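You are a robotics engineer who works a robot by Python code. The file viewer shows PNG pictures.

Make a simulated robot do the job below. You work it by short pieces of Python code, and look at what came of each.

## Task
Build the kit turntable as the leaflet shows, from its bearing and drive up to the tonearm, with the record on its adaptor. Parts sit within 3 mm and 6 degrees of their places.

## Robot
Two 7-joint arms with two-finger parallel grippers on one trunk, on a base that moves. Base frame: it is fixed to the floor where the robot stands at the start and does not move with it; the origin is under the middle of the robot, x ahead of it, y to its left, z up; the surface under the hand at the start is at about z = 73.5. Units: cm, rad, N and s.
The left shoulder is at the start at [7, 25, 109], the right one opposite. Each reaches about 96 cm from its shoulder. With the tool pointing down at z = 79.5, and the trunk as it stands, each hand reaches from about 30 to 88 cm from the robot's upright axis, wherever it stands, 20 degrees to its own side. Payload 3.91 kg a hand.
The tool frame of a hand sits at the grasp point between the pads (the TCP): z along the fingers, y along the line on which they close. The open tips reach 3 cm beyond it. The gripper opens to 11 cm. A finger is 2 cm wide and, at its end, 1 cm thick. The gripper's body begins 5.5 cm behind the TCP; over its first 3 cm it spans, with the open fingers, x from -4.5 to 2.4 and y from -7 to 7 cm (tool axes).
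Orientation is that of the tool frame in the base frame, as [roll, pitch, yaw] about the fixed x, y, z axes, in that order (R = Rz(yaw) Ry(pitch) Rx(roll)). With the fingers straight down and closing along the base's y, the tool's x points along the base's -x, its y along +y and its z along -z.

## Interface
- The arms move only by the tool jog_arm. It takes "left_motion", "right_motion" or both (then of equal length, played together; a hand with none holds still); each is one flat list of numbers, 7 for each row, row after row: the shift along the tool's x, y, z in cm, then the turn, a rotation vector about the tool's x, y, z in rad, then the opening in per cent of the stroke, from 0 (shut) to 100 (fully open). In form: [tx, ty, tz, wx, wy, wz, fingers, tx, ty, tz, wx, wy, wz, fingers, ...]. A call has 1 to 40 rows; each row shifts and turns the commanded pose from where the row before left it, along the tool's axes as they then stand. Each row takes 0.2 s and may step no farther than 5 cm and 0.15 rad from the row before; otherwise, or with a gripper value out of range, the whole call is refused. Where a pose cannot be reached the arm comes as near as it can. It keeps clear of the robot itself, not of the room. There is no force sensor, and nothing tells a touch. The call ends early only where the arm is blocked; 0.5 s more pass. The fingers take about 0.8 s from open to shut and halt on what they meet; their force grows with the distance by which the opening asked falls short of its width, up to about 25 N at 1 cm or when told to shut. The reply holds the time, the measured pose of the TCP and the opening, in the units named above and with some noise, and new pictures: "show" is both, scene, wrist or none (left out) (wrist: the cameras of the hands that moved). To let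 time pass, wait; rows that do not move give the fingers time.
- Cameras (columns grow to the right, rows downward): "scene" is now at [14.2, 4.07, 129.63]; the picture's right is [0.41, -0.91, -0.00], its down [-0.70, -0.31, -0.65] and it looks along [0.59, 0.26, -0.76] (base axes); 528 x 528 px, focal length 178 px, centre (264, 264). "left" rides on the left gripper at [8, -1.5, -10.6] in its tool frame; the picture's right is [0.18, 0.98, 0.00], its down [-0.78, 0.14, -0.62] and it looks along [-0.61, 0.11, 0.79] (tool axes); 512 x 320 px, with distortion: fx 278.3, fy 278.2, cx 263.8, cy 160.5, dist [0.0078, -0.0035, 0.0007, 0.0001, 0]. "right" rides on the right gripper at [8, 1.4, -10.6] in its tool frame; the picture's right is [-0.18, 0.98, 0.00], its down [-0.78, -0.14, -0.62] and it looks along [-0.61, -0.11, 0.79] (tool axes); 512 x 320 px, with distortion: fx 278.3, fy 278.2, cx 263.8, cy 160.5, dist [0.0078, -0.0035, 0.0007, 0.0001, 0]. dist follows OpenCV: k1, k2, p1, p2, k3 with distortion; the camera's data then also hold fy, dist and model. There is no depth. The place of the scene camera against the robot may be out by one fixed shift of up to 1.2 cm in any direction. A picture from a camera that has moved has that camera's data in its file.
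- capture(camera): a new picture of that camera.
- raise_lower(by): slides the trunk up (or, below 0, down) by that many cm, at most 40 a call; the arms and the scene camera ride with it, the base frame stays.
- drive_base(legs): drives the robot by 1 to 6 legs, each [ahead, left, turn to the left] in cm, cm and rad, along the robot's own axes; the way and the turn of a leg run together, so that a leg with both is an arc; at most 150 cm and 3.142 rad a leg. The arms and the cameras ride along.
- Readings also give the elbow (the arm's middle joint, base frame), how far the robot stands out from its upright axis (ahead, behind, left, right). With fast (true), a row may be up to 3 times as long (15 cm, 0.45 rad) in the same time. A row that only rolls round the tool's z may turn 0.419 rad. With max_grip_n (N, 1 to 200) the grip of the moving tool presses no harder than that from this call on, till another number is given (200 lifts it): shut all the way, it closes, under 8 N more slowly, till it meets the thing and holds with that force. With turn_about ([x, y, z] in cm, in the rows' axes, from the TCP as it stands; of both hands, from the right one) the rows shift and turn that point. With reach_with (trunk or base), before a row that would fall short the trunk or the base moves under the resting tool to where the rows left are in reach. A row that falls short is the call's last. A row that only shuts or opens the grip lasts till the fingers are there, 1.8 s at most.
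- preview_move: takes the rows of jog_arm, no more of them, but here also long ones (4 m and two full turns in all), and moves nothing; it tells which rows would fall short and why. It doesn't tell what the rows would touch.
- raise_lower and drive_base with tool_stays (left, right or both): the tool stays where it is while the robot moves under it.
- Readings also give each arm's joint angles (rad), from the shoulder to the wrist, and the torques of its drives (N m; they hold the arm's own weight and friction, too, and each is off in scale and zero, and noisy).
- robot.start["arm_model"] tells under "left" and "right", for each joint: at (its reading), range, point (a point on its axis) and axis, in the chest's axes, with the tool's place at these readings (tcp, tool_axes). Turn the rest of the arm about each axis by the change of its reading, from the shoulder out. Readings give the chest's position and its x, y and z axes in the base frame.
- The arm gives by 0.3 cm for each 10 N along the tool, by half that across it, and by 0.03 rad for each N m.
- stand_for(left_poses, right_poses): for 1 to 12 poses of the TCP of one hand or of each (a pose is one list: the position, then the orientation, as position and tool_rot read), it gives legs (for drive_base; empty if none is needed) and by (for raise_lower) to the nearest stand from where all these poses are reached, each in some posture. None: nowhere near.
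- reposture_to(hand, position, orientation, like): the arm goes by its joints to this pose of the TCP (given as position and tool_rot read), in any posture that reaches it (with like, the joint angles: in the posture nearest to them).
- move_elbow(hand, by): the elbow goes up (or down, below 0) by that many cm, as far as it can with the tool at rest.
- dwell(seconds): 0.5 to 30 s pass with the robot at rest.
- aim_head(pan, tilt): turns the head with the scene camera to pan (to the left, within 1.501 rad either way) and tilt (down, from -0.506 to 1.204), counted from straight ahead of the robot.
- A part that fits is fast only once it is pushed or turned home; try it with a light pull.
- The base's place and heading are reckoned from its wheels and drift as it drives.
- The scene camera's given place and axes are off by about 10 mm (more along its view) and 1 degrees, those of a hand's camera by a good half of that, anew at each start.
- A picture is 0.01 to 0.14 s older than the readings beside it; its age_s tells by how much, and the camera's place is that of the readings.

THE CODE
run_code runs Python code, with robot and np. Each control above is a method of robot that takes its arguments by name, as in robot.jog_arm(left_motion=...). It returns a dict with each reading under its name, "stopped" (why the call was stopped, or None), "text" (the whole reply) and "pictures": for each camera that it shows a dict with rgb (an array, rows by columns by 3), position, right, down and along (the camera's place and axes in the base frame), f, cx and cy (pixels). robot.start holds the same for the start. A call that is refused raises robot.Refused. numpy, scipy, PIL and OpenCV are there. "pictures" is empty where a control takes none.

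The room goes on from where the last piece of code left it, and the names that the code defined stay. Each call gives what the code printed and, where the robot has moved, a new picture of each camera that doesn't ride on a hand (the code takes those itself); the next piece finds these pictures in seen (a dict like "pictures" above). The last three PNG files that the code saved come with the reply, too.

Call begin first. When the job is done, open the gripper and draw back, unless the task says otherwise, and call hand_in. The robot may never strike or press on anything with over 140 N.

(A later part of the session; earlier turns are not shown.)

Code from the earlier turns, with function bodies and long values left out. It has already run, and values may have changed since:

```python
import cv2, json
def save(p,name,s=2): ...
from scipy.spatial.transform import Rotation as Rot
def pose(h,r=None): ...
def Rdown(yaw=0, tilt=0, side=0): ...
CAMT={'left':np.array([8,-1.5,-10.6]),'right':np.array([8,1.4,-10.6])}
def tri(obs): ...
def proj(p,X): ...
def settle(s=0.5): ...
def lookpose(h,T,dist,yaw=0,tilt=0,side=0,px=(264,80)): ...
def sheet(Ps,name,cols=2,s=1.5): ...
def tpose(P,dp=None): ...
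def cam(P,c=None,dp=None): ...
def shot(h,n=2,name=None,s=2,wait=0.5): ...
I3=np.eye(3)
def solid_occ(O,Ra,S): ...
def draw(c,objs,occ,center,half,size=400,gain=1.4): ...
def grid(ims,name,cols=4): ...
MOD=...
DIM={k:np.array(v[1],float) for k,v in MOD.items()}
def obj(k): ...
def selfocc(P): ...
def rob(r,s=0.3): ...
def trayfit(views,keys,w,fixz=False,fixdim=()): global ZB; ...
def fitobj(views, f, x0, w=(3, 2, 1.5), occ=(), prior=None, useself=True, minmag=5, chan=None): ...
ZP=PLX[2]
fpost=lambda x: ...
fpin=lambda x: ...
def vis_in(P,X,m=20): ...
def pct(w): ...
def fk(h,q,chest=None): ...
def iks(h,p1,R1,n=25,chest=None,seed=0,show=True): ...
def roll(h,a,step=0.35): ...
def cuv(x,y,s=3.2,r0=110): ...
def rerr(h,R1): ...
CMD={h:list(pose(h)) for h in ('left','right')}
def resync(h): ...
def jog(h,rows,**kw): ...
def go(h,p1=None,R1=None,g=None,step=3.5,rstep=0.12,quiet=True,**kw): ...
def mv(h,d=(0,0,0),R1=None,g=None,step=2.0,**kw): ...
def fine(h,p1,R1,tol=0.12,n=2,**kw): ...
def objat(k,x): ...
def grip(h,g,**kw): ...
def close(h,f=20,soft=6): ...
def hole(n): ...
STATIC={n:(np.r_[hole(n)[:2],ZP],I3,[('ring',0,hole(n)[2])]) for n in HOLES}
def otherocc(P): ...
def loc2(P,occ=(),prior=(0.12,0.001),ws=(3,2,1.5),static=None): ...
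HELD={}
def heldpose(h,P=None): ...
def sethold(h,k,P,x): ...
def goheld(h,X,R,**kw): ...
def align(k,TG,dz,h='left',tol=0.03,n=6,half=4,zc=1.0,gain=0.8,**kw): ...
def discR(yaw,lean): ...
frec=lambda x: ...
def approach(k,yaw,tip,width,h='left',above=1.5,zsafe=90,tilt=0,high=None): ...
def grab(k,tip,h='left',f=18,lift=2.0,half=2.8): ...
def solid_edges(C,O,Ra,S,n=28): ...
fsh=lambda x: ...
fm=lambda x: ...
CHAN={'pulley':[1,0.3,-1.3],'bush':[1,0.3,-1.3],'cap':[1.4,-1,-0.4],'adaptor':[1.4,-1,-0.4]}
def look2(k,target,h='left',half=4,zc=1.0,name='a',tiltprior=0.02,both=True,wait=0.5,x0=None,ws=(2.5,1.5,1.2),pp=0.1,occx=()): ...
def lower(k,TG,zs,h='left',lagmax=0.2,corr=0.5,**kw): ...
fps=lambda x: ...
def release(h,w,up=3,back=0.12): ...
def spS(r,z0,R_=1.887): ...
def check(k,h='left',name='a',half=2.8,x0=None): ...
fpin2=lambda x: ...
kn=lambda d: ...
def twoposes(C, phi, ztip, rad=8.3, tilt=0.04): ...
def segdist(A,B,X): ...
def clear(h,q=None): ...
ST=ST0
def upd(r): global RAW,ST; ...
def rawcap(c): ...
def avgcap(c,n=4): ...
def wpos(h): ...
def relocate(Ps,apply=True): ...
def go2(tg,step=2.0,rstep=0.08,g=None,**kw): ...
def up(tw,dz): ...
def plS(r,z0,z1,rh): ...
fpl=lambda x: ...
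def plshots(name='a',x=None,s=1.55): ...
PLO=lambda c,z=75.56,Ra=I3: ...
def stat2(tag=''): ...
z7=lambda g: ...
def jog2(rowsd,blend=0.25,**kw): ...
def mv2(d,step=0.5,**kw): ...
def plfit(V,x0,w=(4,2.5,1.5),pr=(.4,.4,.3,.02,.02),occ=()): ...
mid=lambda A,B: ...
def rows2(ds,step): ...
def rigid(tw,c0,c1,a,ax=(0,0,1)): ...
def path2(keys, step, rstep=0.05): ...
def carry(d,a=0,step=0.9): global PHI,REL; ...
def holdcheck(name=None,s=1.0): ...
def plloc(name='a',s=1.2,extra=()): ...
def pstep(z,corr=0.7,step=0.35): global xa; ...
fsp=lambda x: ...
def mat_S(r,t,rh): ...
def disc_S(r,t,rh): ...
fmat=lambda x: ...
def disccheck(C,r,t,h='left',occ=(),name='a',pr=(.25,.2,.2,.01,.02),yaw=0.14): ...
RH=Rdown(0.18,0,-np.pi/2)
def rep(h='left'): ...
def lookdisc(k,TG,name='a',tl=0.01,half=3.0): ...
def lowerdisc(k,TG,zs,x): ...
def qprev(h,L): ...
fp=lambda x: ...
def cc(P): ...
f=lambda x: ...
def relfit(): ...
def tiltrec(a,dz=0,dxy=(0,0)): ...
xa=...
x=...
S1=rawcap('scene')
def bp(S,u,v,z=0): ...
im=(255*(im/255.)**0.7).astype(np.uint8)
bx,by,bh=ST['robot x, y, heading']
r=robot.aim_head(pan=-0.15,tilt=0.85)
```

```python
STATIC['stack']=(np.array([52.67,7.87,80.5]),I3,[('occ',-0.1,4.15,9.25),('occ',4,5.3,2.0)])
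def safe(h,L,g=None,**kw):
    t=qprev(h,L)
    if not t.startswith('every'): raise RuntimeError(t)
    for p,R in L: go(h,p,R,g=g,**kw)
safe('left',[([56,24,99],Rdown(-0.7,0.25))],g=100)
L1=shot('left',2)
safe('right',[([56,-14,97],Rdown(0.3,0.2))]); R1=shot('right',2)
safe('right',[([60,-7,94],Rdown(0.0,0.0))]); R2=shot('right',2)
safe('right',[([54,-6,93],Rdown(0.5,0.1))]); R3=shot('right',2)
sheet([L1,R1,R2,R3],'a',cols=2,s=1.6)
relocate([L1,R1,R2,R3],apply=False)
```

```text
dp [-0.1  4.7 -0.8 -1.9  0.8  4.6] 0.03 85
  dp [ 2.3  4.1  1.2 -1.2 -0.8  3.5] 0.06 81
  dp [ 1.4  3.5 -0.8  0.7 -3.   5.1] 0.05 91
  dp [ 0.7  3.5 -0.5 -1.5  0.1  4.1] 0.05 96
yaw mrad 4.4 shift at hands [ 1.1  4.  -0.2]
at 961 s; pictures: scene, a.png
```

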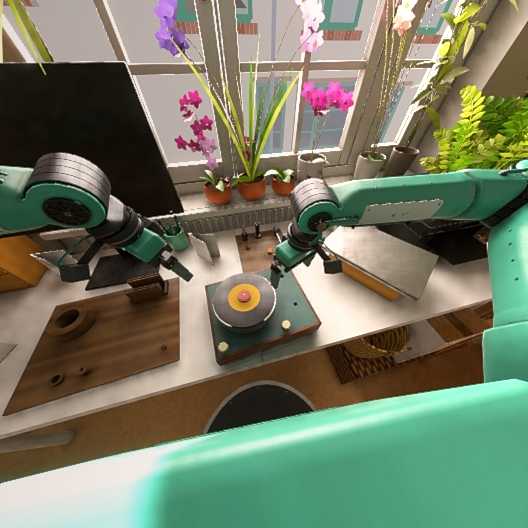

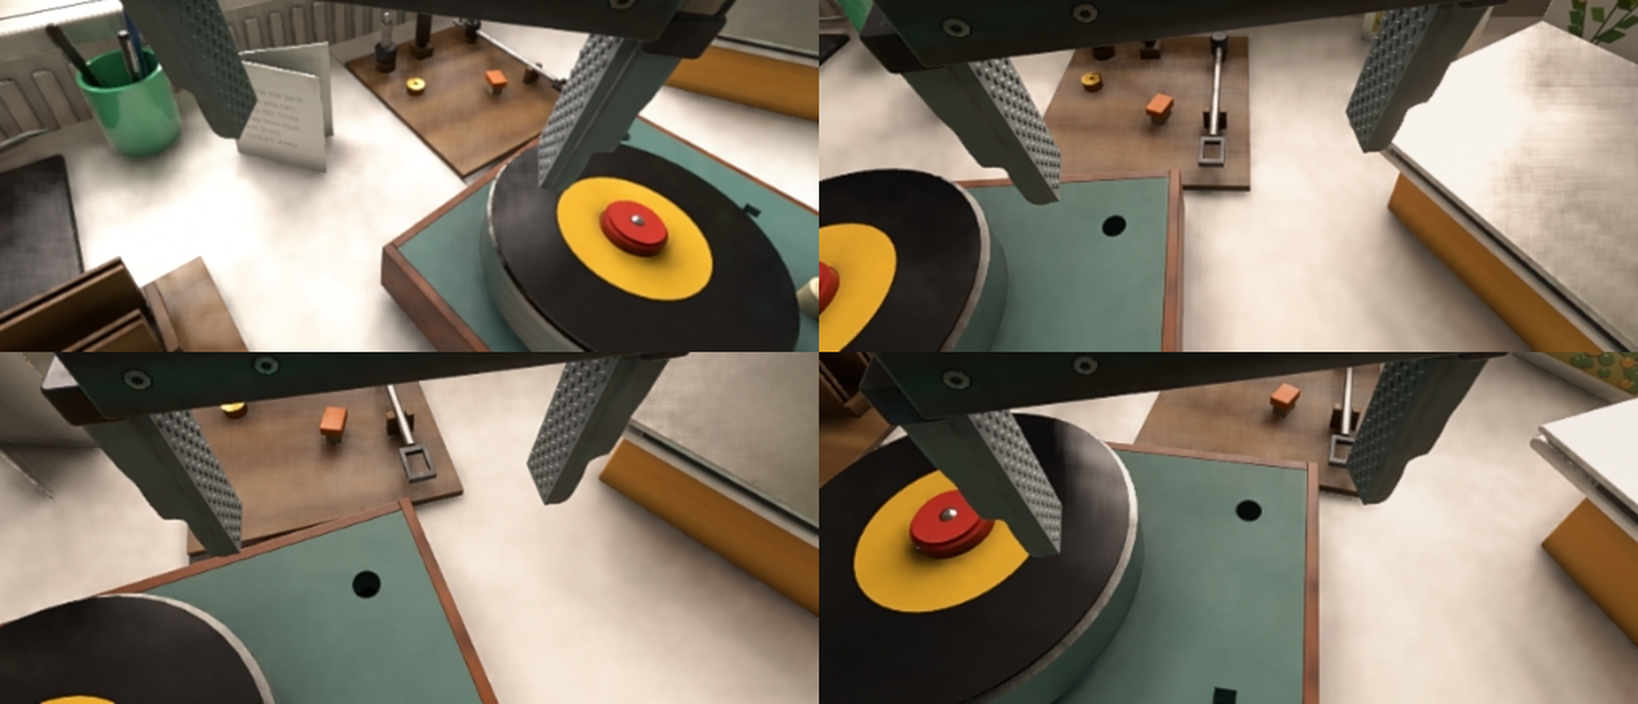

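```python
relocate([L1,R1,R2,R3],apply=True)
SQV=[]
for p,R in [([48.5,-7,88],Rdown(0.18,0.0)),([50,-9,89],Rdown(0.9,0.0)),([50,-6,89],Rdown(-0.6,0.0))]:
    safe('right',[(p,R)]); P=shot('right',3); loc2(P); print(P['res'],P['n'],(P['dp']*[10,10,10,1e3,1e3,1e3]).round(1)); SQV.append(P)
def sqS(a,b): 
    c=[[a,b,0],[-a,b,0],[-a,-b,0],[a,-b,0]]; return [('line',c[i],c[(i+1)%4],7) for i in range(4)]
Rz=lambda a:Rot.from_euler('z',a).as_matrix()
fs=lambda x:(np.r_[x[:2],ZP],Rz(x[2]),sqS(x[3],x[4]))
xs=fitobj(SQV,fs,[50.8,-7.0,0.178,0.62,0.62],w=(6,4,2,1.5),prior=[.3,.3,.1,.1,.1]); print(xs,fitobj.info)
grid([draw(cam(P),[fs(xs)],selfocc(P),fs(xs)[0],1.6,500) for P in SQV],'a',3); sheet(SQV,'b',cols=2,s=1.5)
```

```text
dp [-0.1  4.7 -0.8 -1.9  0.8  4.6] 0.03 85
  dp [ 2.3  4.1  1.2 -1.2 -0.8  3.5] 0.06 81
  dp [ 1.4  3.5 -0.8  0.7 -3.   5.1] 0.05 91
  dp [ 0.7  3.5 -0.5 -1.5  0.1  4.1] 0.05 96
yaw mrad 4.4 shift at hands [ 1.1  4.  -0.2]
0.11242609278996302 108 [ 0.1 -0.3 -0.9 -0.  -0.   0. ]
0.06891070446377523 170 [-0.4 -0.7 -0.5 -0.2  0.5 -0. ]
0.05190788764647318 90 [ 0.9  0.4 -0.2  0.1 -0.   0. ]
[50.659 -7.157  0.178  0.534  0.537] {'med': 0.07172010813314379, 'n': [28, 28, 28], 'sd': array([0.006, 0.005, 0.015, 0.006, 0.005])}
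at 969 s; pictures: scene, a.png, b.png
```

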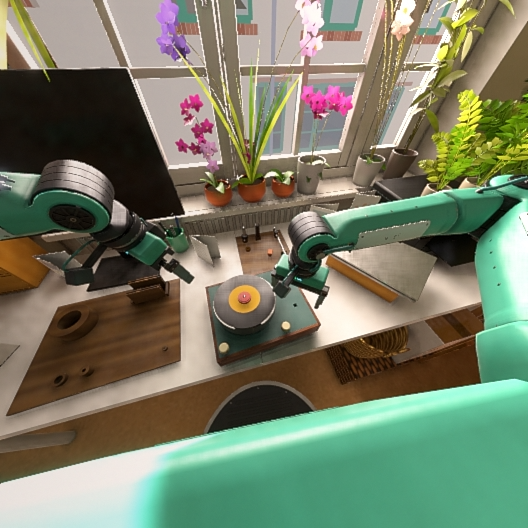

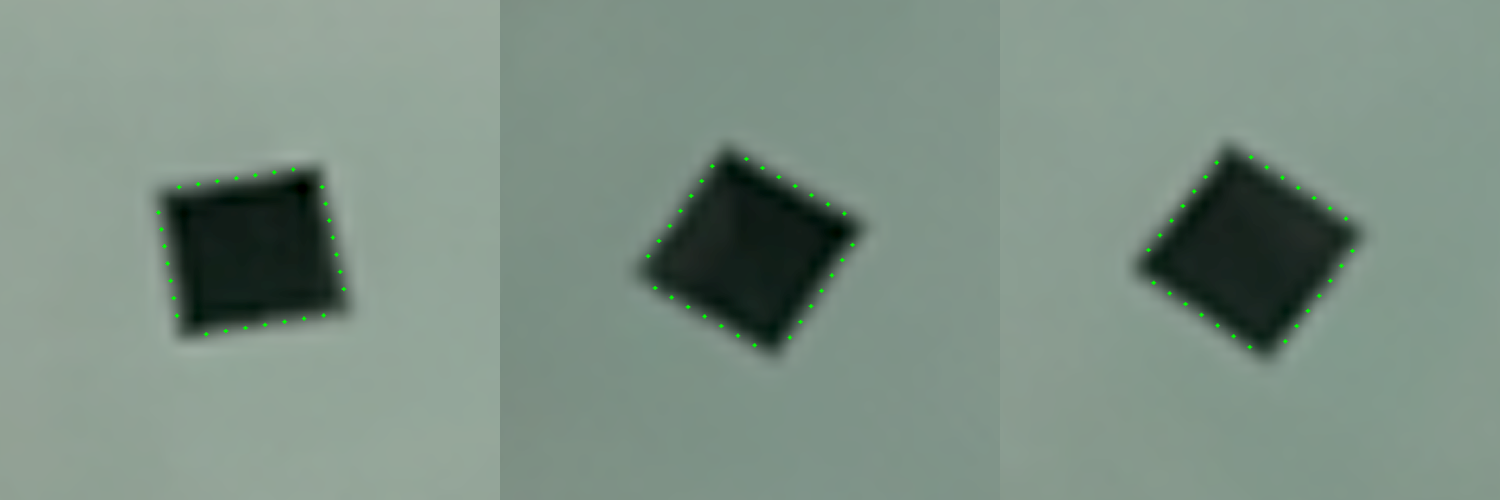

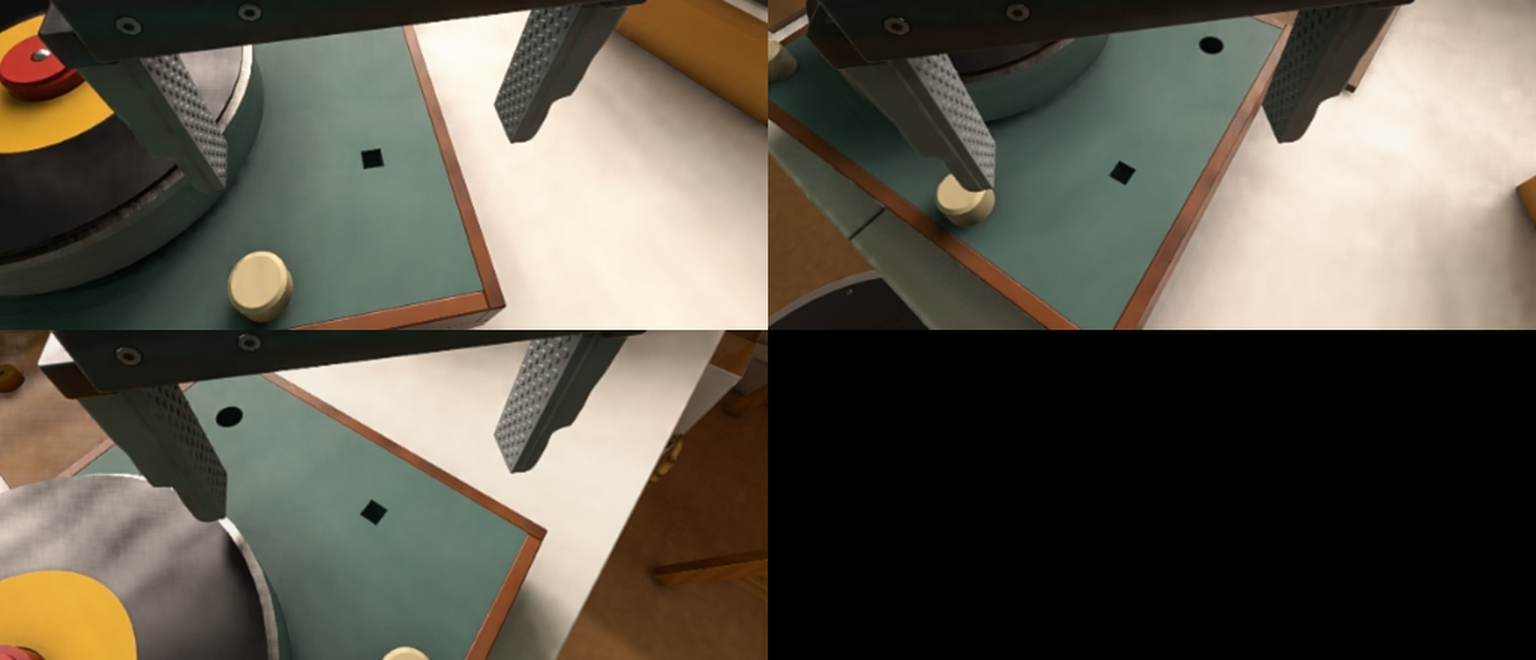

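```python
SQ=np.array([xs[0],xs[1],ZP]); STATIC['sq']=fs(xs)
safe('right',[([52,-7,94],Rdown(0,0)),([72,-2,92],Rdown(0,0.4))])
BV=[]
for p,R in [([86,2,87.5],Rdown(0,0.6)),([86,0,87.5],Rdown(0.75,0.6)),([86,4,87.5],Rdown(-0.6,0.6)),([88,1,88],Rdown(0,0.15))]:
    try: safe('right',[(p,R)])
    except RuntimeError as e: print(p,str(e)[:200]); continue
    BV.append(shot('right',4))
rep('right')
sheet(BV,'b',cols=2,s=1.5)
grid([draw(cam(P),[],[],np.array([88.6,2.5,78.5]),6,750) for P in BV],'a',2)
```

```text
[88.   1.  88.1] elbow [ 57. -24. 108.] [1.529, 0.229, -1.557, 1.025, -1.717, 1.445, -2.337] leaflet [84.8 99.8] open 10.96
at 982 s; pictures: scene, b.png, a.png
```

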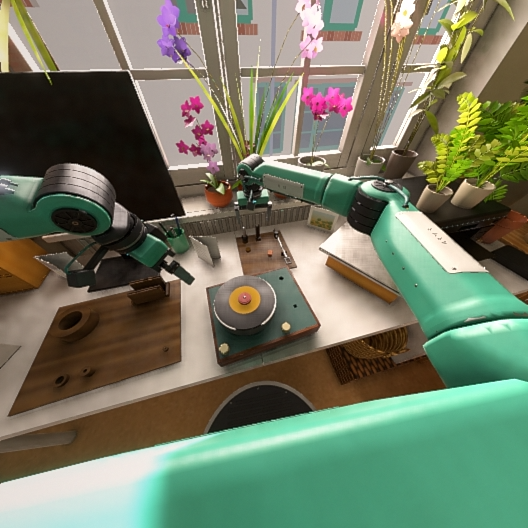

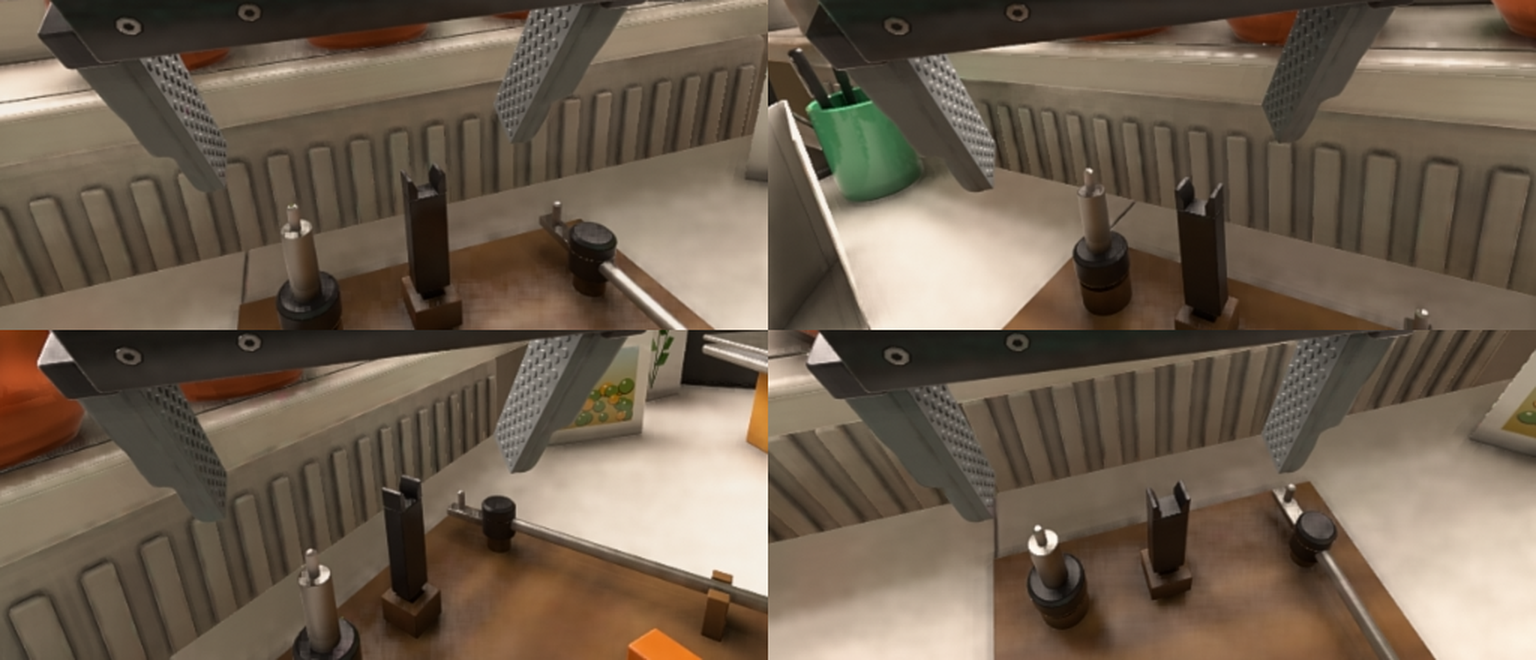

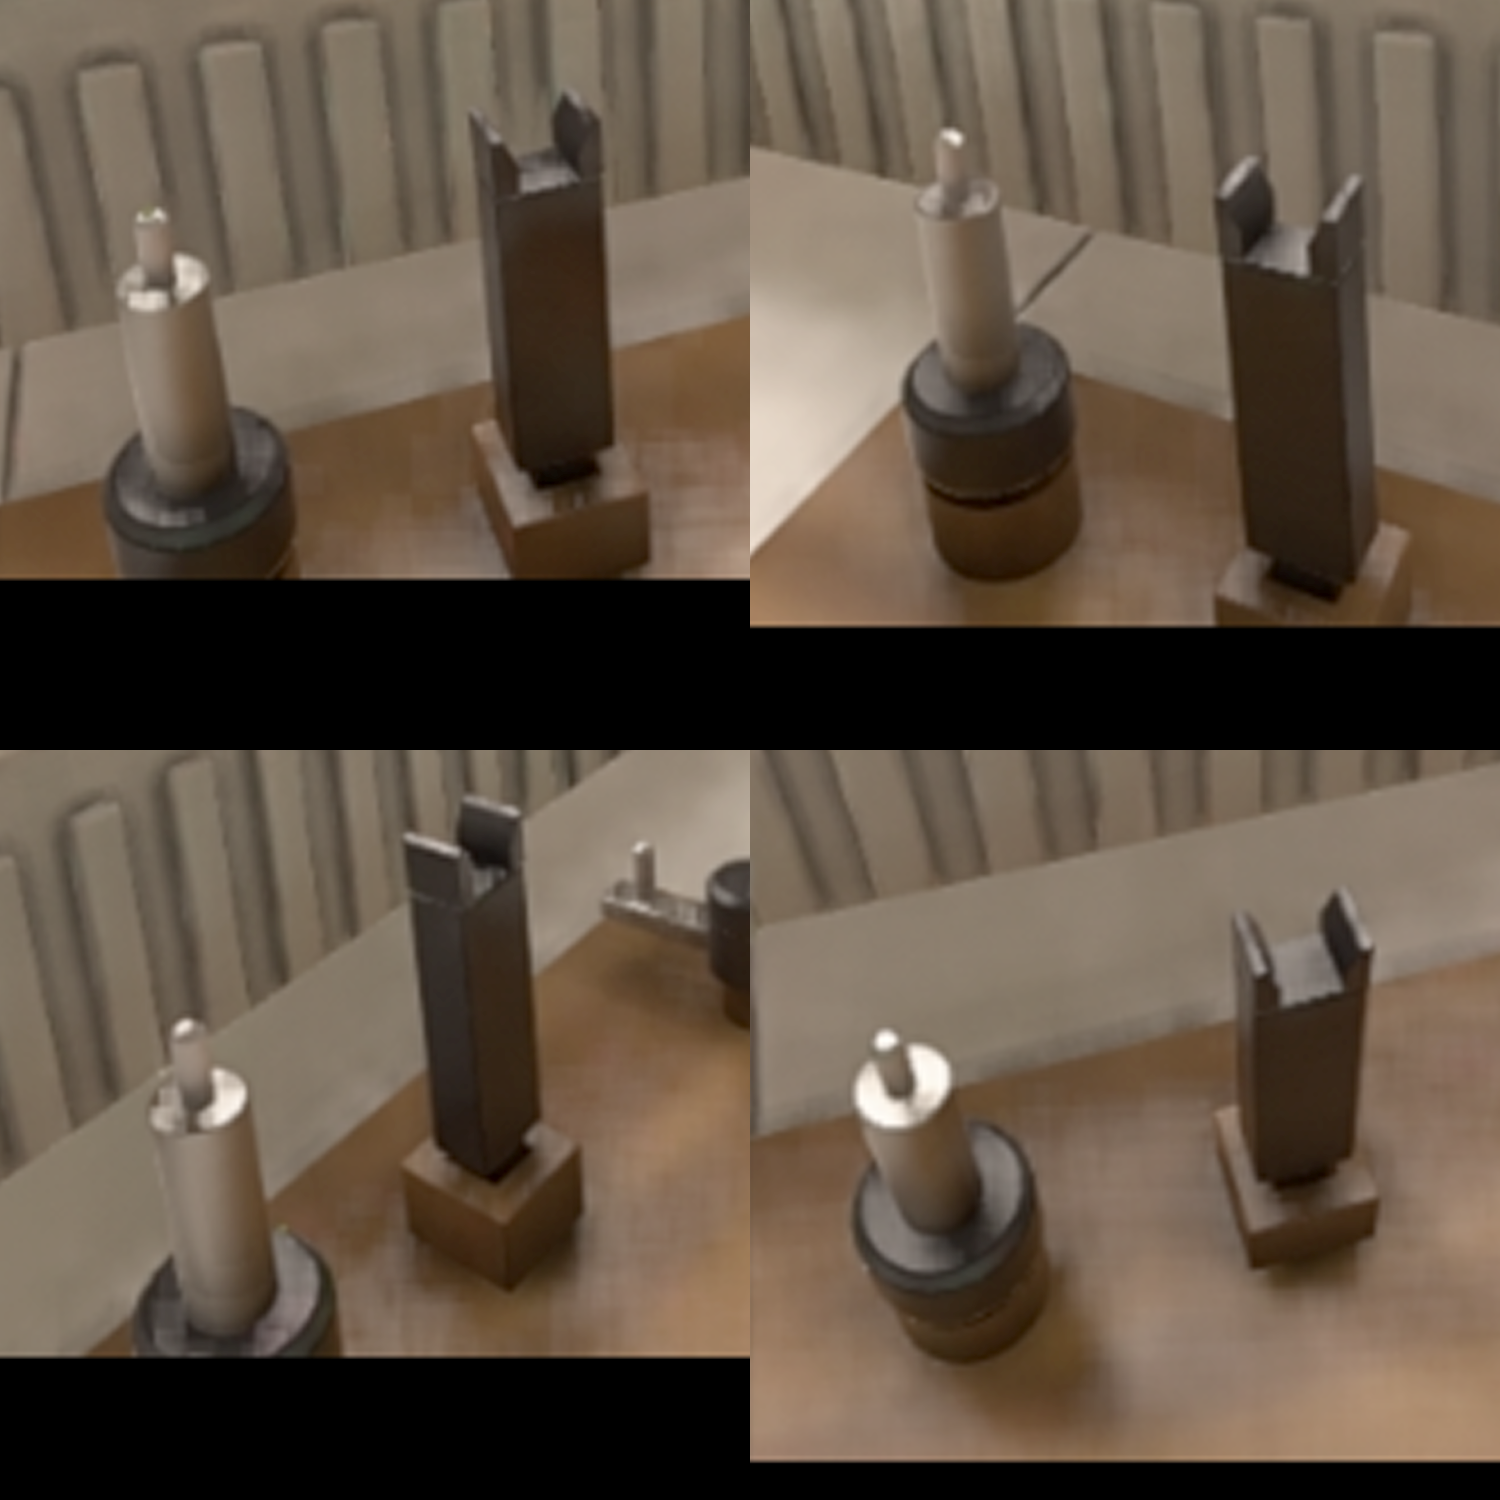

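```python
def dpx(P,center,half,size,x,y):
    c=cam(P); u,v=proj(c,np.array(center,float))[0]; hw=half*278/((np.array(center)-c['position'])@c['along']); s=size/2/hw
    return (c,u+hw-x/s,v+hw-y/s)
def T3(views,center,half,size,obs,cols=2):
    o=[]
    for (x,y) in obs:
        i=int(y//size)*cols+int(x//size); o.append(dpx(views[i],center,half,size,x%size,y%size))
    X,r=tri(o); return X.round(2),r.round(2)
C0=[88.6,2.5,78.5]
for n,obs in dict(bodytop_nearL=[(495,200),(1223,258),(462,910),(1254,1012)],bodytop_nearR=[(604,176),(1338,281),(524,870),(1368,985)],bodybot_nearL=[(515,472),(1247,547),(484,1180),(1262,1184)],bodybot_nearR=[(613,447),(1352,584),(540,1117),(1353,1162)],prongL_near=[(495,140),(1220,195),(460,853),(1259,972)],holder_nearL=[(517,524),(510,1220),(1250,1225)],pin=[(151,215),(951,135),(187,1025),(886,1038)]).items():
    print(n,*T3(BV,C0,6,750,obs))
```

```text
bodytop_nearL [88.41  0.37 81.47] [0.   0.03 0.02 0.05]
bodytop_nearR [88.57 -1.35 81.45] [0.05 0.08 0.07 0.03]
bodybot_nearL [88.41  0.37 76.15] [0.05 0.06 0.08 0.08]
bodybot_nearR [88.5  -1.32 76.25] [0.01 0.06 0.04 0.09]
prongL_near [88.39  0.31 82.51] [0.01 0.03 0.01 0.04]
holder_nearL [87.75  0.58 75.81] [0.04 0.09 0.09]
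pin [88.56  5.54 82.12] [0.04 0.02 0.02 0.05]
at 982 s; pictures: none, as the robot has not moved
```

```python
_se=solid_edges; _so=solid_occ
def boxlines(lo,hi,k=7,skip=''):
    L=[]
    for ax in range(3):
        o=[i for i in range(3) if i!=ax]
        for s0 in (0,1):
            for s1 in (0,1):
                A=np.zeros(3);B=np.zeros(3); A[ax]=lo[ax];B[ax]=hi[ax]
                A[o[0]]=B[o[0]]=(lo,hi)[s0][o[0]]; A[o[1]]=B[o[1]]=(lo,hi)[s1][o[1]]
                if ax!=2 and (('t' in skip and s1==1) or ('b' in skip and s1==0)): continue
                if ax==2 and 'v' in skip: continue
                L.append(('line',A,B,k[ax] if hasattr(k,'__len__') else k))
    return L
def solid_edges(C,O,Ra,S,n=28):
    S2=[]
    for s in S:
        if s[0]=='box': S2+=boxlines(s[1],s[2],*(s[3:]))
        elif s[0]=='xcyl':   # cylinder along local x: x0,x1,r,z,k
            _,x0,x1,r,z,k=s; c=Ra.T@(C-O); a0=np.arctan2(c[2]-z,c[1]); da=np.arccos(min(r/np.hypot(c[1],c[2]-z),1))
            for sg in(-1,1): S2.append(('line',[x0,r*np.cos(a0+sg*da),z+r*np.sin(a0+sg*da)],[x1,r*np.cos(a0+sg*da),z+r*np.sin(a0+sg*da)],k))
        elif s[0] not in('obox','sub'): S2.append(s)
    X,T=_se(C,O,Ra,S2,n)
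    for s in S:
        if s[0]=='sub':
            X2,T2=solid_edges(C,O+Ra@np.array(s[1],float),Ra,s[2],n); X=np.vstack([X,X2]); T=np.vstack([T,T2])
    return X,T
RYX=np.array([[0,0,1.],[0,1,0],[-1,0,0]])
def solid_occ(O,Ra,S):
    O=np.array(O,float); L=_so(O,Ra,S)
    for s in S:
        if s[0] in('box','obox'): L.append(('b',O,Ra,np.array(s[1])+0.01,np.array(s[2])-0.01))
        elif s[0]=='xcyl': L.append(('c',O+Ra@[0,0,s[4]],Ra@RYX,s[1],s[2],s[3]))
        elif s[0]=='sub': L+=solid_occ(O+Ra@np.array(s[1],float),Ra,s[2])
    return L
def objat(k,x):
    Ra=I3 if len(x)<5 else Rot.from_rotvec([x[3],x[4],0]).as_matrix()
    if len(x)>5: Ra=Ra@Rz(x[5])
    return (np.array(x[:3],float),Ra,MOD[k][0](DIM[k]))
# rest: origin at the underside of the post (the seat), z up
MOD['rest']=(lambda d:[('box',[-d[0],-d[1],0],[d[0],d[1],d[2]],(4,6,14),'t'),('line',[-d[0],-d[1]*0.55,d[2]],[-d[0],d[1]*0.55,d[2]],4),
   ('line',[-d[0],d[1]-0.04,d[3]],[d[0],d[1]-0.04,d[3]],4),('line',[-d[0],-d[1]+0.04,d[3]],[d[0],-d[1]+0.04,d[3]],4),
   ('obox',[-d[0],0.55,d[2]],[d[0],d[1]-0.06,d[3]-0.05]),('obox',[-d[0],-d[1]+0.06,d[2]],[d[0],-0.55,d[3]-0.05])],)
f=lambda x:(x[:3],Rot.from_rotvec([x[3],x[4],0]).as_matrix()@Rz(x[5]),MOD['rest'][0](x[6:]))
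x=fitobj(BV,f,[88.97,-0.44,76.2,0,0,0.07,0.5,0.85,5.26,6.3],w=(3,2,1.5),prior=[.2,.2,.2,.03,.03,.1,.1,.1,.2,.2]); print('rest',x,fitobj.info)
RSX=x[:6].copy(); DIM['rest']=x[6:].copy()
MOD['pillar']=(lambda d:[('cyl_b',0,d[1]-0.15,d[0]),('occ',0,d[1],d[0]-0.1),('cyl_t',d[1],d[2],d[3]),('cyl_s',d[2],d[4]-0.15,d[5])],)
f2=lambda x:(x[:3],Rot.from_rotvec([x[3],x[4],0]).as_matrix(),MOD['pillar'][0](x[5:]))
x2=fitobj(BV,f2,[88.55,5.54,76.0,0,0,1.33,1.6,4.85,0.69,6.1,0.24],w=(3,2,1.5),prior=[.2,.2,.2,.03,.03,.1,.2,.2,.05,.05,.05]); print('pillar',x2,fitobj.info)
PIX=x2[:5].copy(); DIM['pillar']=x2[5:].copy()
grid([draw(cam(P),[f(x),f2(x2)],[],np.array([88.6,2.5,78.5]),6,750) for P in BV],'a',2)
```

```text
rest [89.024 -0.435 76.208  0.002  0.002  0.092  0.564  0.866  5.294  6.187] {'med': 0.2157415271427692, 'n': [59, 59, 44, 52], 'sd': array([0.016, 0.007, 0.023, 0.002, 0.005, 0.01 , 0.01 , 0.005, 0.033, 0.026])}
pillar [88.485  5.511 75.844 -0.013  0.009  1.418  1.6    5.092  0.667  6.1    0.237] {'med': 0.3181279526726617, 'n': [67, 73, 49, 59], 'sd': array([0.016, 0.011, 0.031, 0.002, 0.004, 0.009, 0.2  , 0.032, 0.004, 0.05 , 0.006])}
at 982 s; pictures: a.png
```

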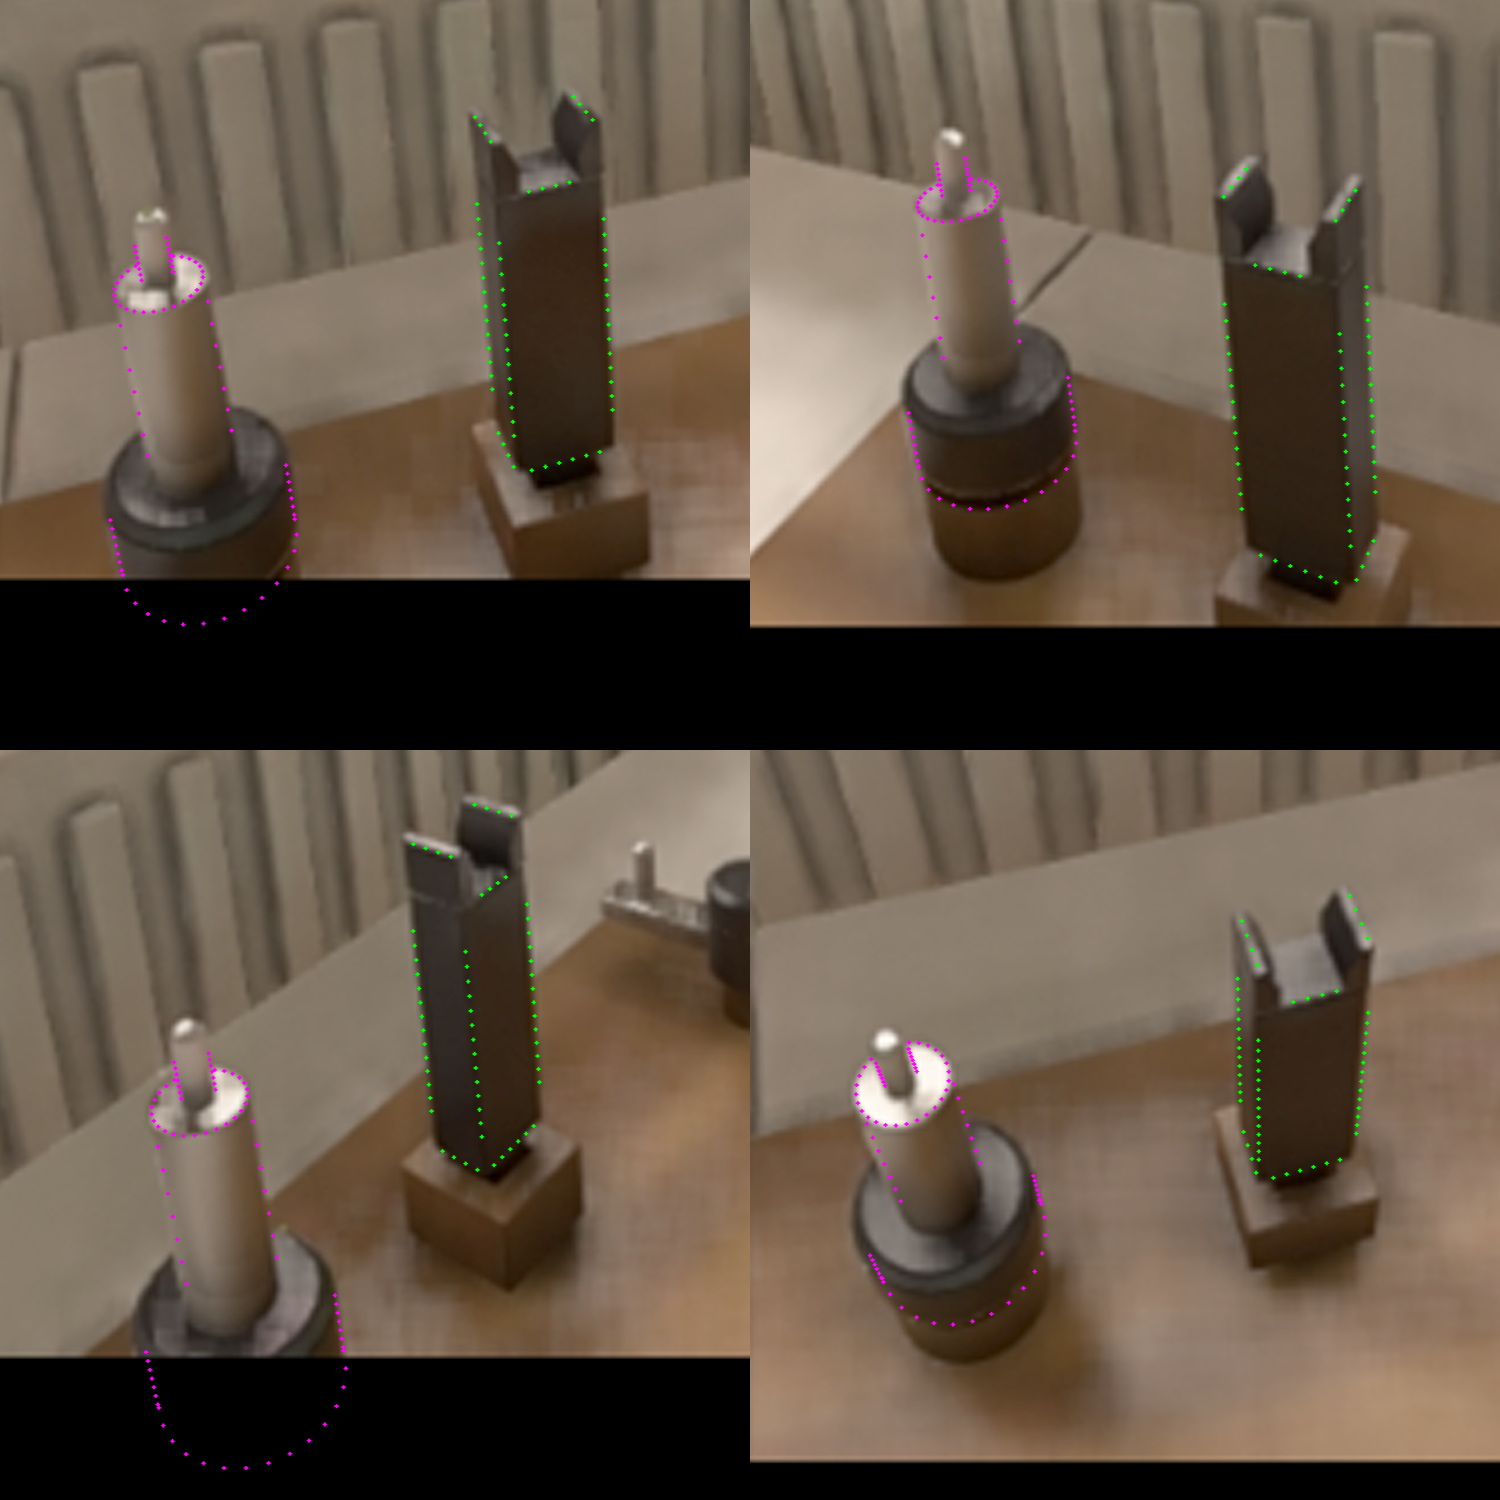

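```python
DIM['pillar']=np.array([1.41,1.3,4.77,0.667,6.0,0.237]); PIX=np.array([88.49,5.515,76.17,-0.013,0.009])
def chk(k,x0,h='right',pr=None,name='a',half=4,zc=2,occ=(),w=(3,2,1.5),n=3):
    P=shot(h,n); pr=[.15,.15,.03,.01,.01,.02][:len(x0)] if pr is None else pr
    x=fitobj([P],lambda x:objat(k,x),x0,w=w,prior=pr,occ=occ,chan=CHAN.get(k)); tp,tR=tpose(P)
    O,Ra,S=objat(k,x)
    print(k,x,'origin in tool',tR.T@(O-tp),'z axis in tool',tR.T@Ra[:,2],'x axis',tR.T@Ra[:,0],'med',round(fitobj.info['med'],2),fitobj.info['n'],'open',P['open'],'lag',((tp-CMD[h][0])*10).round(1))
    chk.im=draw(cam(P),[objat(k,x)],selfocc(P)+list(occ),O+Ra[:,2]*zc,half,650); chk.P=P
    if name: grid([chk.im],name,1)
    return x
Rr=Rdown(0.092,0.15); G=np.array([RSX[0],RSX[1],81.0])-1.7*Rr[:,2]
safe('right',[(G+[0,0,5],Rr)],g=pct(3.6),max_grip_n=25); go('right',G+[0,0,3.3],Rr,step=0.8)
x=chk('rest',RSX,zc=3.5,half=5)
print('grasp point in tool',Rr.T@(np.r_[x[:2],81]-G))
```

```text
rest [89.071 -0.4   76.212 -0.003  0.007  0.06 ] origin in tool [1.199 0.056 9.789] z axis in tool [-0.156 -0.002 -0.988] x axis [-0.987 -0.03   0.156] med 0.16 [57] open 3.64 lag [-0.   0.2  0.7]
grasp point in tool [-0.05   0.031  1.707]
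at 985 s; pictures: scene, a.png
```

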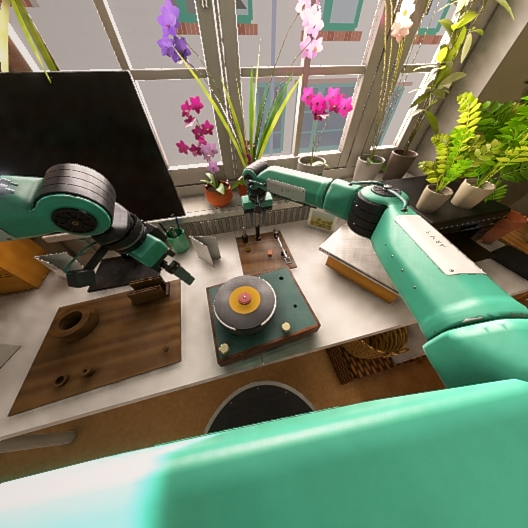

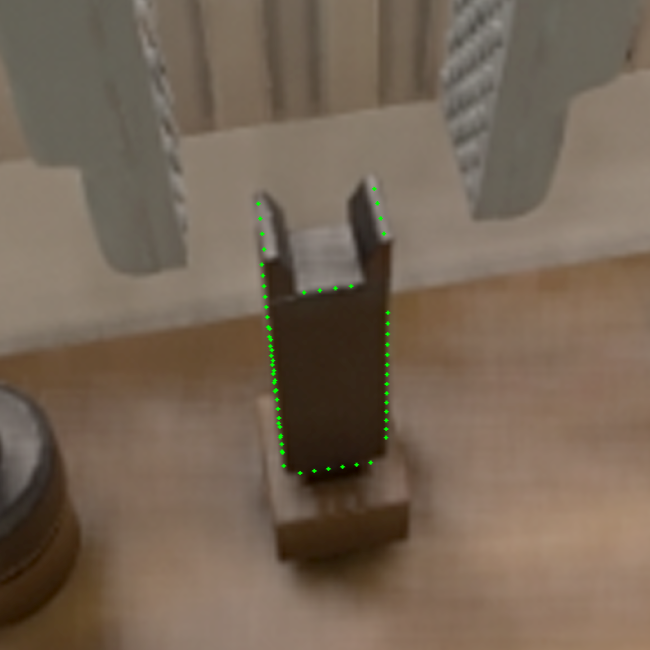

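```python
Rr=Rdown(0.068,0.15); G=np.array([89.06,-0.41,81.0])-1.7*Rr[:,2]
go('right',G,Rr,step=0.6); RSX=x.copy()
x=chk('rest',RSX,zc=3.5,half=5); ims=[chk.im]
tp,tR=tpose(chk.P); dy=tR[:,1]@(x[:3]+objat('rest',x)[1][:,2]*4.8-tp); print('dy',dy)
if abs(dy)>0.06: mv('right',tR[:,1]*dy*0.8)
close('right',18,soft=4)
x=chk('rest',x,zc=3.5,half=5); ims.append(chk.im); sethold('right','rest',chk.P,x)
mv('right',[0,0,2.6],step=0.3)
def heldx(h,P=None):
    tp,tR=pose(h) if P is None else tpose(P); Ra=tR@HELD[h][2]; z=Ra[:,2]; t=[-z[1],z[0]]
    Q=Rot.from_rotvec([t[0],t[1],0]).as_matrix().T@Ra
    return np.r_[tp+tR@HELD[h][1],t,np.arctan2(Q[1,0],Q[0,0])]
settle(0.5); x0=heldx('right'); print(x0)
x=chk('rest',x0,zc=2.5,half=5,pr=[.1,.1,.05,.01,.01,.02]); ims.append(chk.im); grid(ims,'a',3)
```

```text
rest [89.044 -0.409 76.237 -0.005  0.015  0.04 ] origin in tool [0.818 0.037 6.492] z axis in tool [-0.167  0.003 -0.986] x axis [-0.986 -0.027  0.167] med 0.18 [55] open 3.64 lag [0.3 0.1 0.6]
dy 0.05012659181411235
closed 1.8 1.8
rest [88.995 -0.473 76.247 -0.014  0.022  0.05 ] origin in tool [0.861 0.018 6.451] z axis in tool [-0.177  0.009 -0.984] x axis [-0.984 -0.018  0.176] med 0.31 [36] open 1.8 lag [ 0.2 -0.2  0.3]
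held [0.861 0.018 6.451]
[88.8   -0.5   78.844 -0.016  0.021  0.05 ]
rest [88.82  -0.549 78.864 -0.019  0.017  0.057] origin in tool [0.804 0.002 6.473] z axis in tool [-0.17   0.013 -0.985] x axis [-0.985 -0.013  0.17 ] med 0.2 [39] open 1.8 lag [-2.  -0.7  0.6]
at 994 s; pictures: scene, a.png
```

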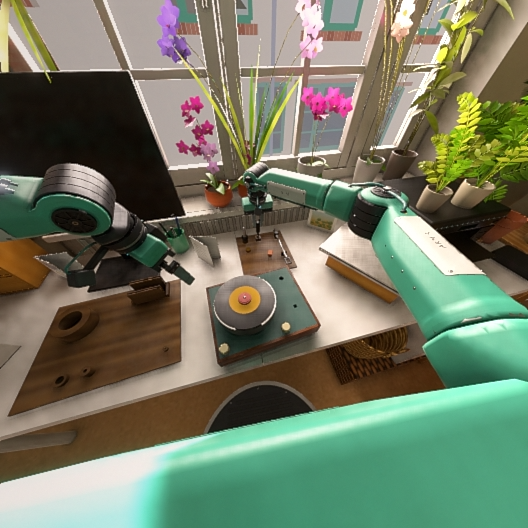

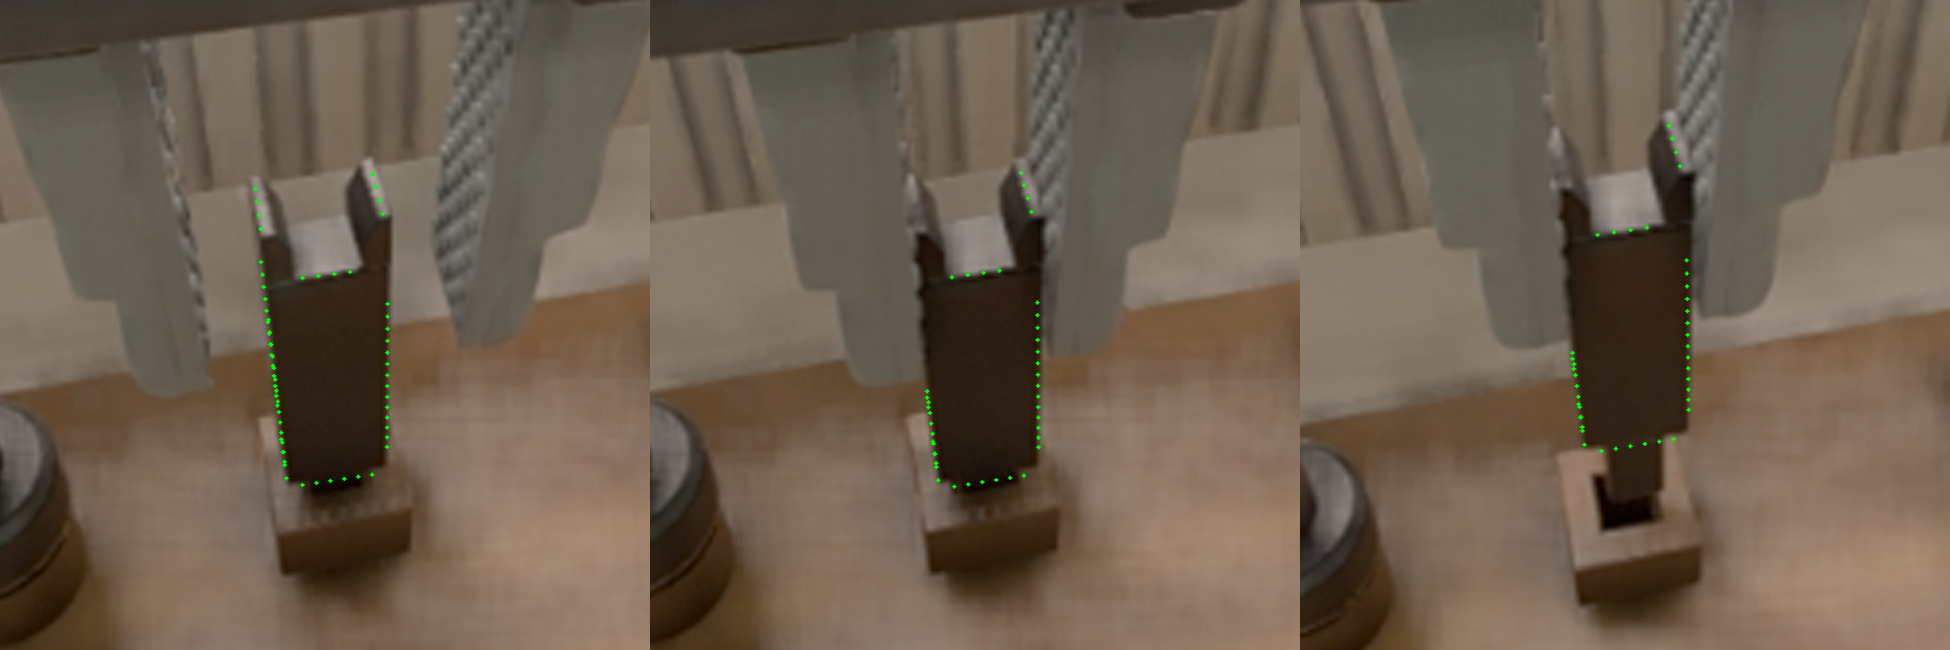

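```python
sethold('right','rest',chk.P,x)
from scipy.spatial import cKDTree
def handpts(h,p,R,o):
    B=[([-4.5,-7,-8.5],[2.4,7,-5.5]),([-5,-5,-20],[5,5,-8.5]),([0,-3,-14],[10.5,3,-8.3])]
    for s in(-1,1): B.append(([-1,min(s*o/2,s*(o/2+1.5)),-5.5],[1,max(s*o/2,s*(o/2+1.5)),3]))
    Q=np.vstack([np.stack(np.meshgrid(*[np.linspace(a,b,max(2,int((b-a)/0.8)+1)) for a,b in zip(lo,hi)]),-1).reshape(-1,3) for lo,hi in B])
    return p+Q@R.T
def gap(pl,Rl,ol,pr,Rr,orr):
    return cKDTree(handpts('left',pl,Rl,ol)).query(handpts('right',pr,Rr,orr))[0].min()
def stackgap(h,p,R,o):
    Q=handpts(h,p,R,o); d=np.hypot(Q[:,0]-52.67,Q[:,1]-7.87)
    return min(np.hypot(np.maximum(d-9.05,0),np.maximum(Q[:,2]-84.7,0)).min(),np.hypot(np.maximum(d-1.9,0),np.maximum(Q[:,2]-85.9,0)).min())
RS=Rdown(0.178,0.155)
tps=[SQ+[0,0,dz]-RS@HELD['right'][1] for dz in (0,2.5,5)]
for yw,tl,d in [(-1.6,0.45,26),(-1.6,0.6,26),(-2.0,0.5,26),(-2.2,0.6,26),(-1.2,0.6,26),(-1.0,0.7,26)]:
    p,R=lookpose('left',SQ+[0,0,1],d,yw,tl,0,px=(264,55))
    print(yw,tl,p.round(1),(p+R@CAMT['left']).round(1),'gap',[round(gap(p,R,2,q,RS,1.8),1) for q in tps],'stack',round(stackgap('left',p,R,2),1),qprev('left',[(p+[0,5,2],R),(p,R)])[:70])
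print(qprev('right',[([86,-2,92],RS),(tps[2]+[4,0,1],RS),(tps[0],RS)]))
```

```text
held [0.804 0.002 6.473]
-1.6 0.45 [51.  -1.4 93.6] [49.8 10.5 99.7] gap [np.float64(0.0), np.float64(0.1), np.float64(0.0)] stack 5.8 every row is in reach
-1.6 0.6 [51.   0.5 92.6] [49.9 13.1 96.8] gap [np.float64(0.2), np.float64(0.4), np.float64(0.2)] stack 4.9 every row is in reach
-2.0 0.5 [53.4 -1.4 93.3] [57.1 10.3 98.8] gap [np.float64(0.1), np.float64(0.3), np.float64(0.2)] stack 5.5 every row is in reach
-2.2 0.6 [55.3 -1.  92.6] [61.5 10.  96.8] gap [np.float64(0.3), np.float64(0.7), np.float64(0.5)] stack 4.9 every row is in reach
-1.2 0.6 [48.   0.  92.6] [42.  11.2 96.8] gap [np.float64(0.1), np.float64(0.4), np.float64(0.3)] stack 4.9 every row is in reach
-1.0 0.7 [46.   0.3 91.8] [37.7 10.4 94.7] gap [np.float64(0.1), np.float64(1.1), np.float64(1.0)] stack 4.1 every row is in reach
every row is in reach
at 994 s; pictures: scene
```

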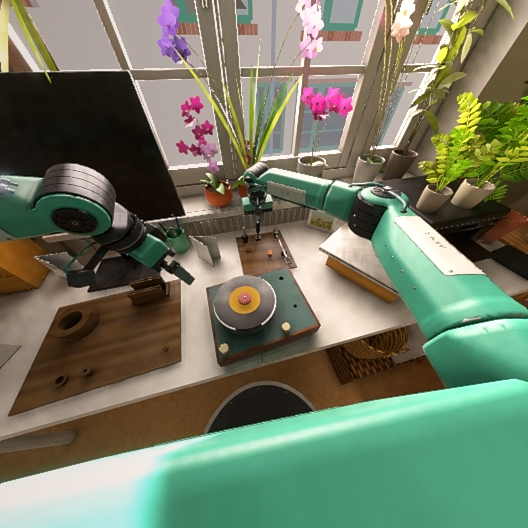

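```python
for yw,tl,d,row in [(-1.4,0.25,30,130),(-1.4,0.15,30,150),(-1.6,0.2,30,150),(-2.0,0.25,29,140),(-2.2,0.3,29,140),(-1.1,0.3,29,140),(-0.95,0.35,28,140)]:
    p,R=lookpose('left',SQ+[0,0,1],d,yw,tl,0,px=(264,row))
    print(yw,tl,p.round(1),(p+R@CAMT['left']).round(1),'gap',[round(float(gap(p,R,7,q,RS,1.8)),1) for q in tps],'stack',round(stackgap('left',p,R,7),1),qprev('left',[(p+[0,5,2],R),(p,R)])[:70])
```

```text
-1.4 0.25 [47.5  3.4 93.2] [ 44.3  13.4 101.5] gap [2.6, 2.2, 1.0] stack 4.4 every row is in reach
-1.4 0.15 [47.1  3.6 92.8] [ 44.1  12.7 102.1] gap [2.5, 1.3, 0.6] stack 3.9 every row is in reach
-1.6 0.2 [49.4  4.7 92.2] [ 48.2  14.7 101. ] gap [3.0, 1.3, 1.1] stack 3.4 every row is in reach
-2.0 0.25 [54.   3.4 91.8] [ 56.9  13.4 100.1] gap [2.2, 0.7, 0.5] stack 3.1 every row is in reach
-2.2 0.3 [56.3  2.9 91.2] [61.4 12.5 99. ] gap [3.2, 1.9, 1.6] stack 2.1 every row is in reach
-1.1 0.3 [44.2  2.4 91.2] [38.  11.4 99. ] gap [2.0, 1.5, 1.1] stack 3.3 every row is in reach
-0.95 0.35 [43.1  1.2 90. ] [35.4  9.4 97.2] gap [1.4, 0.9, 1.1] stack 2.2 every row is in reach
at 994 s; pictures: scene
```

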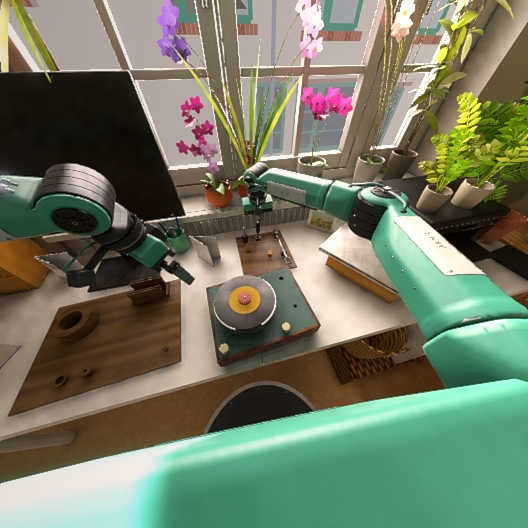

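```python
pL,RLo=lookpose('left',SQ+[0,0,1],35,-1.7,0.3,0,px=(264,125))
print(pL,[round(float(gap(pL,RLo,7,q,RS,1.8)),1) for q in tps],stackgap('left',pL,RLo,7))
assert min(gap(pL,RLo,7,q,RS,1.8) for q in tps[:2])>3
mv('right',[-1,0,8]); 
goheld('right',SQ+[12,-1,7],RS); goheld('right',SQ+[0,0,5],RS); goheld('right',SQ+[0,0,3.0],RS,step=0.7)
safe('left',[(pL+[0,5,2],RLo),(pL,RLo)],g=pct(7)); rep('left'); rep('right')
A=shot('right',3); B=shot('left',3,wait=0); sheet([A,B],'b',cols=1,s=2)
xi=heldx('right',A); print(xi)
grid([draw(cam(Q),[objat('rest',xi),STATIC['sq']],[],SQ+[0,0,3],4,700) for Q in (A,B)],'a',2)
```

```text
[50.899  7.821 96.415] [5.5, 5.5, 5.4] 7.353774478186736
[51.   7.7 96.5] elbow [ 53.  50. 118.] [1.812, 0.494, -1.644, 2.183, 1.775, -1.182, -0.028] leaflet [33.2 33.2] open 7.0
[50.4 -7.4 89.1] elbow [ 47. -45. 108.] [1.527, 0.815, -1.564, 2.433, -1.766, 1.555, -1.698] leaflet [ 86.4 101. ] open 1.79
[50.482 -7.216 82.545 -0.014  0.013  0.163]
at 1005 s; pictures: scene, b.png, a.png
```

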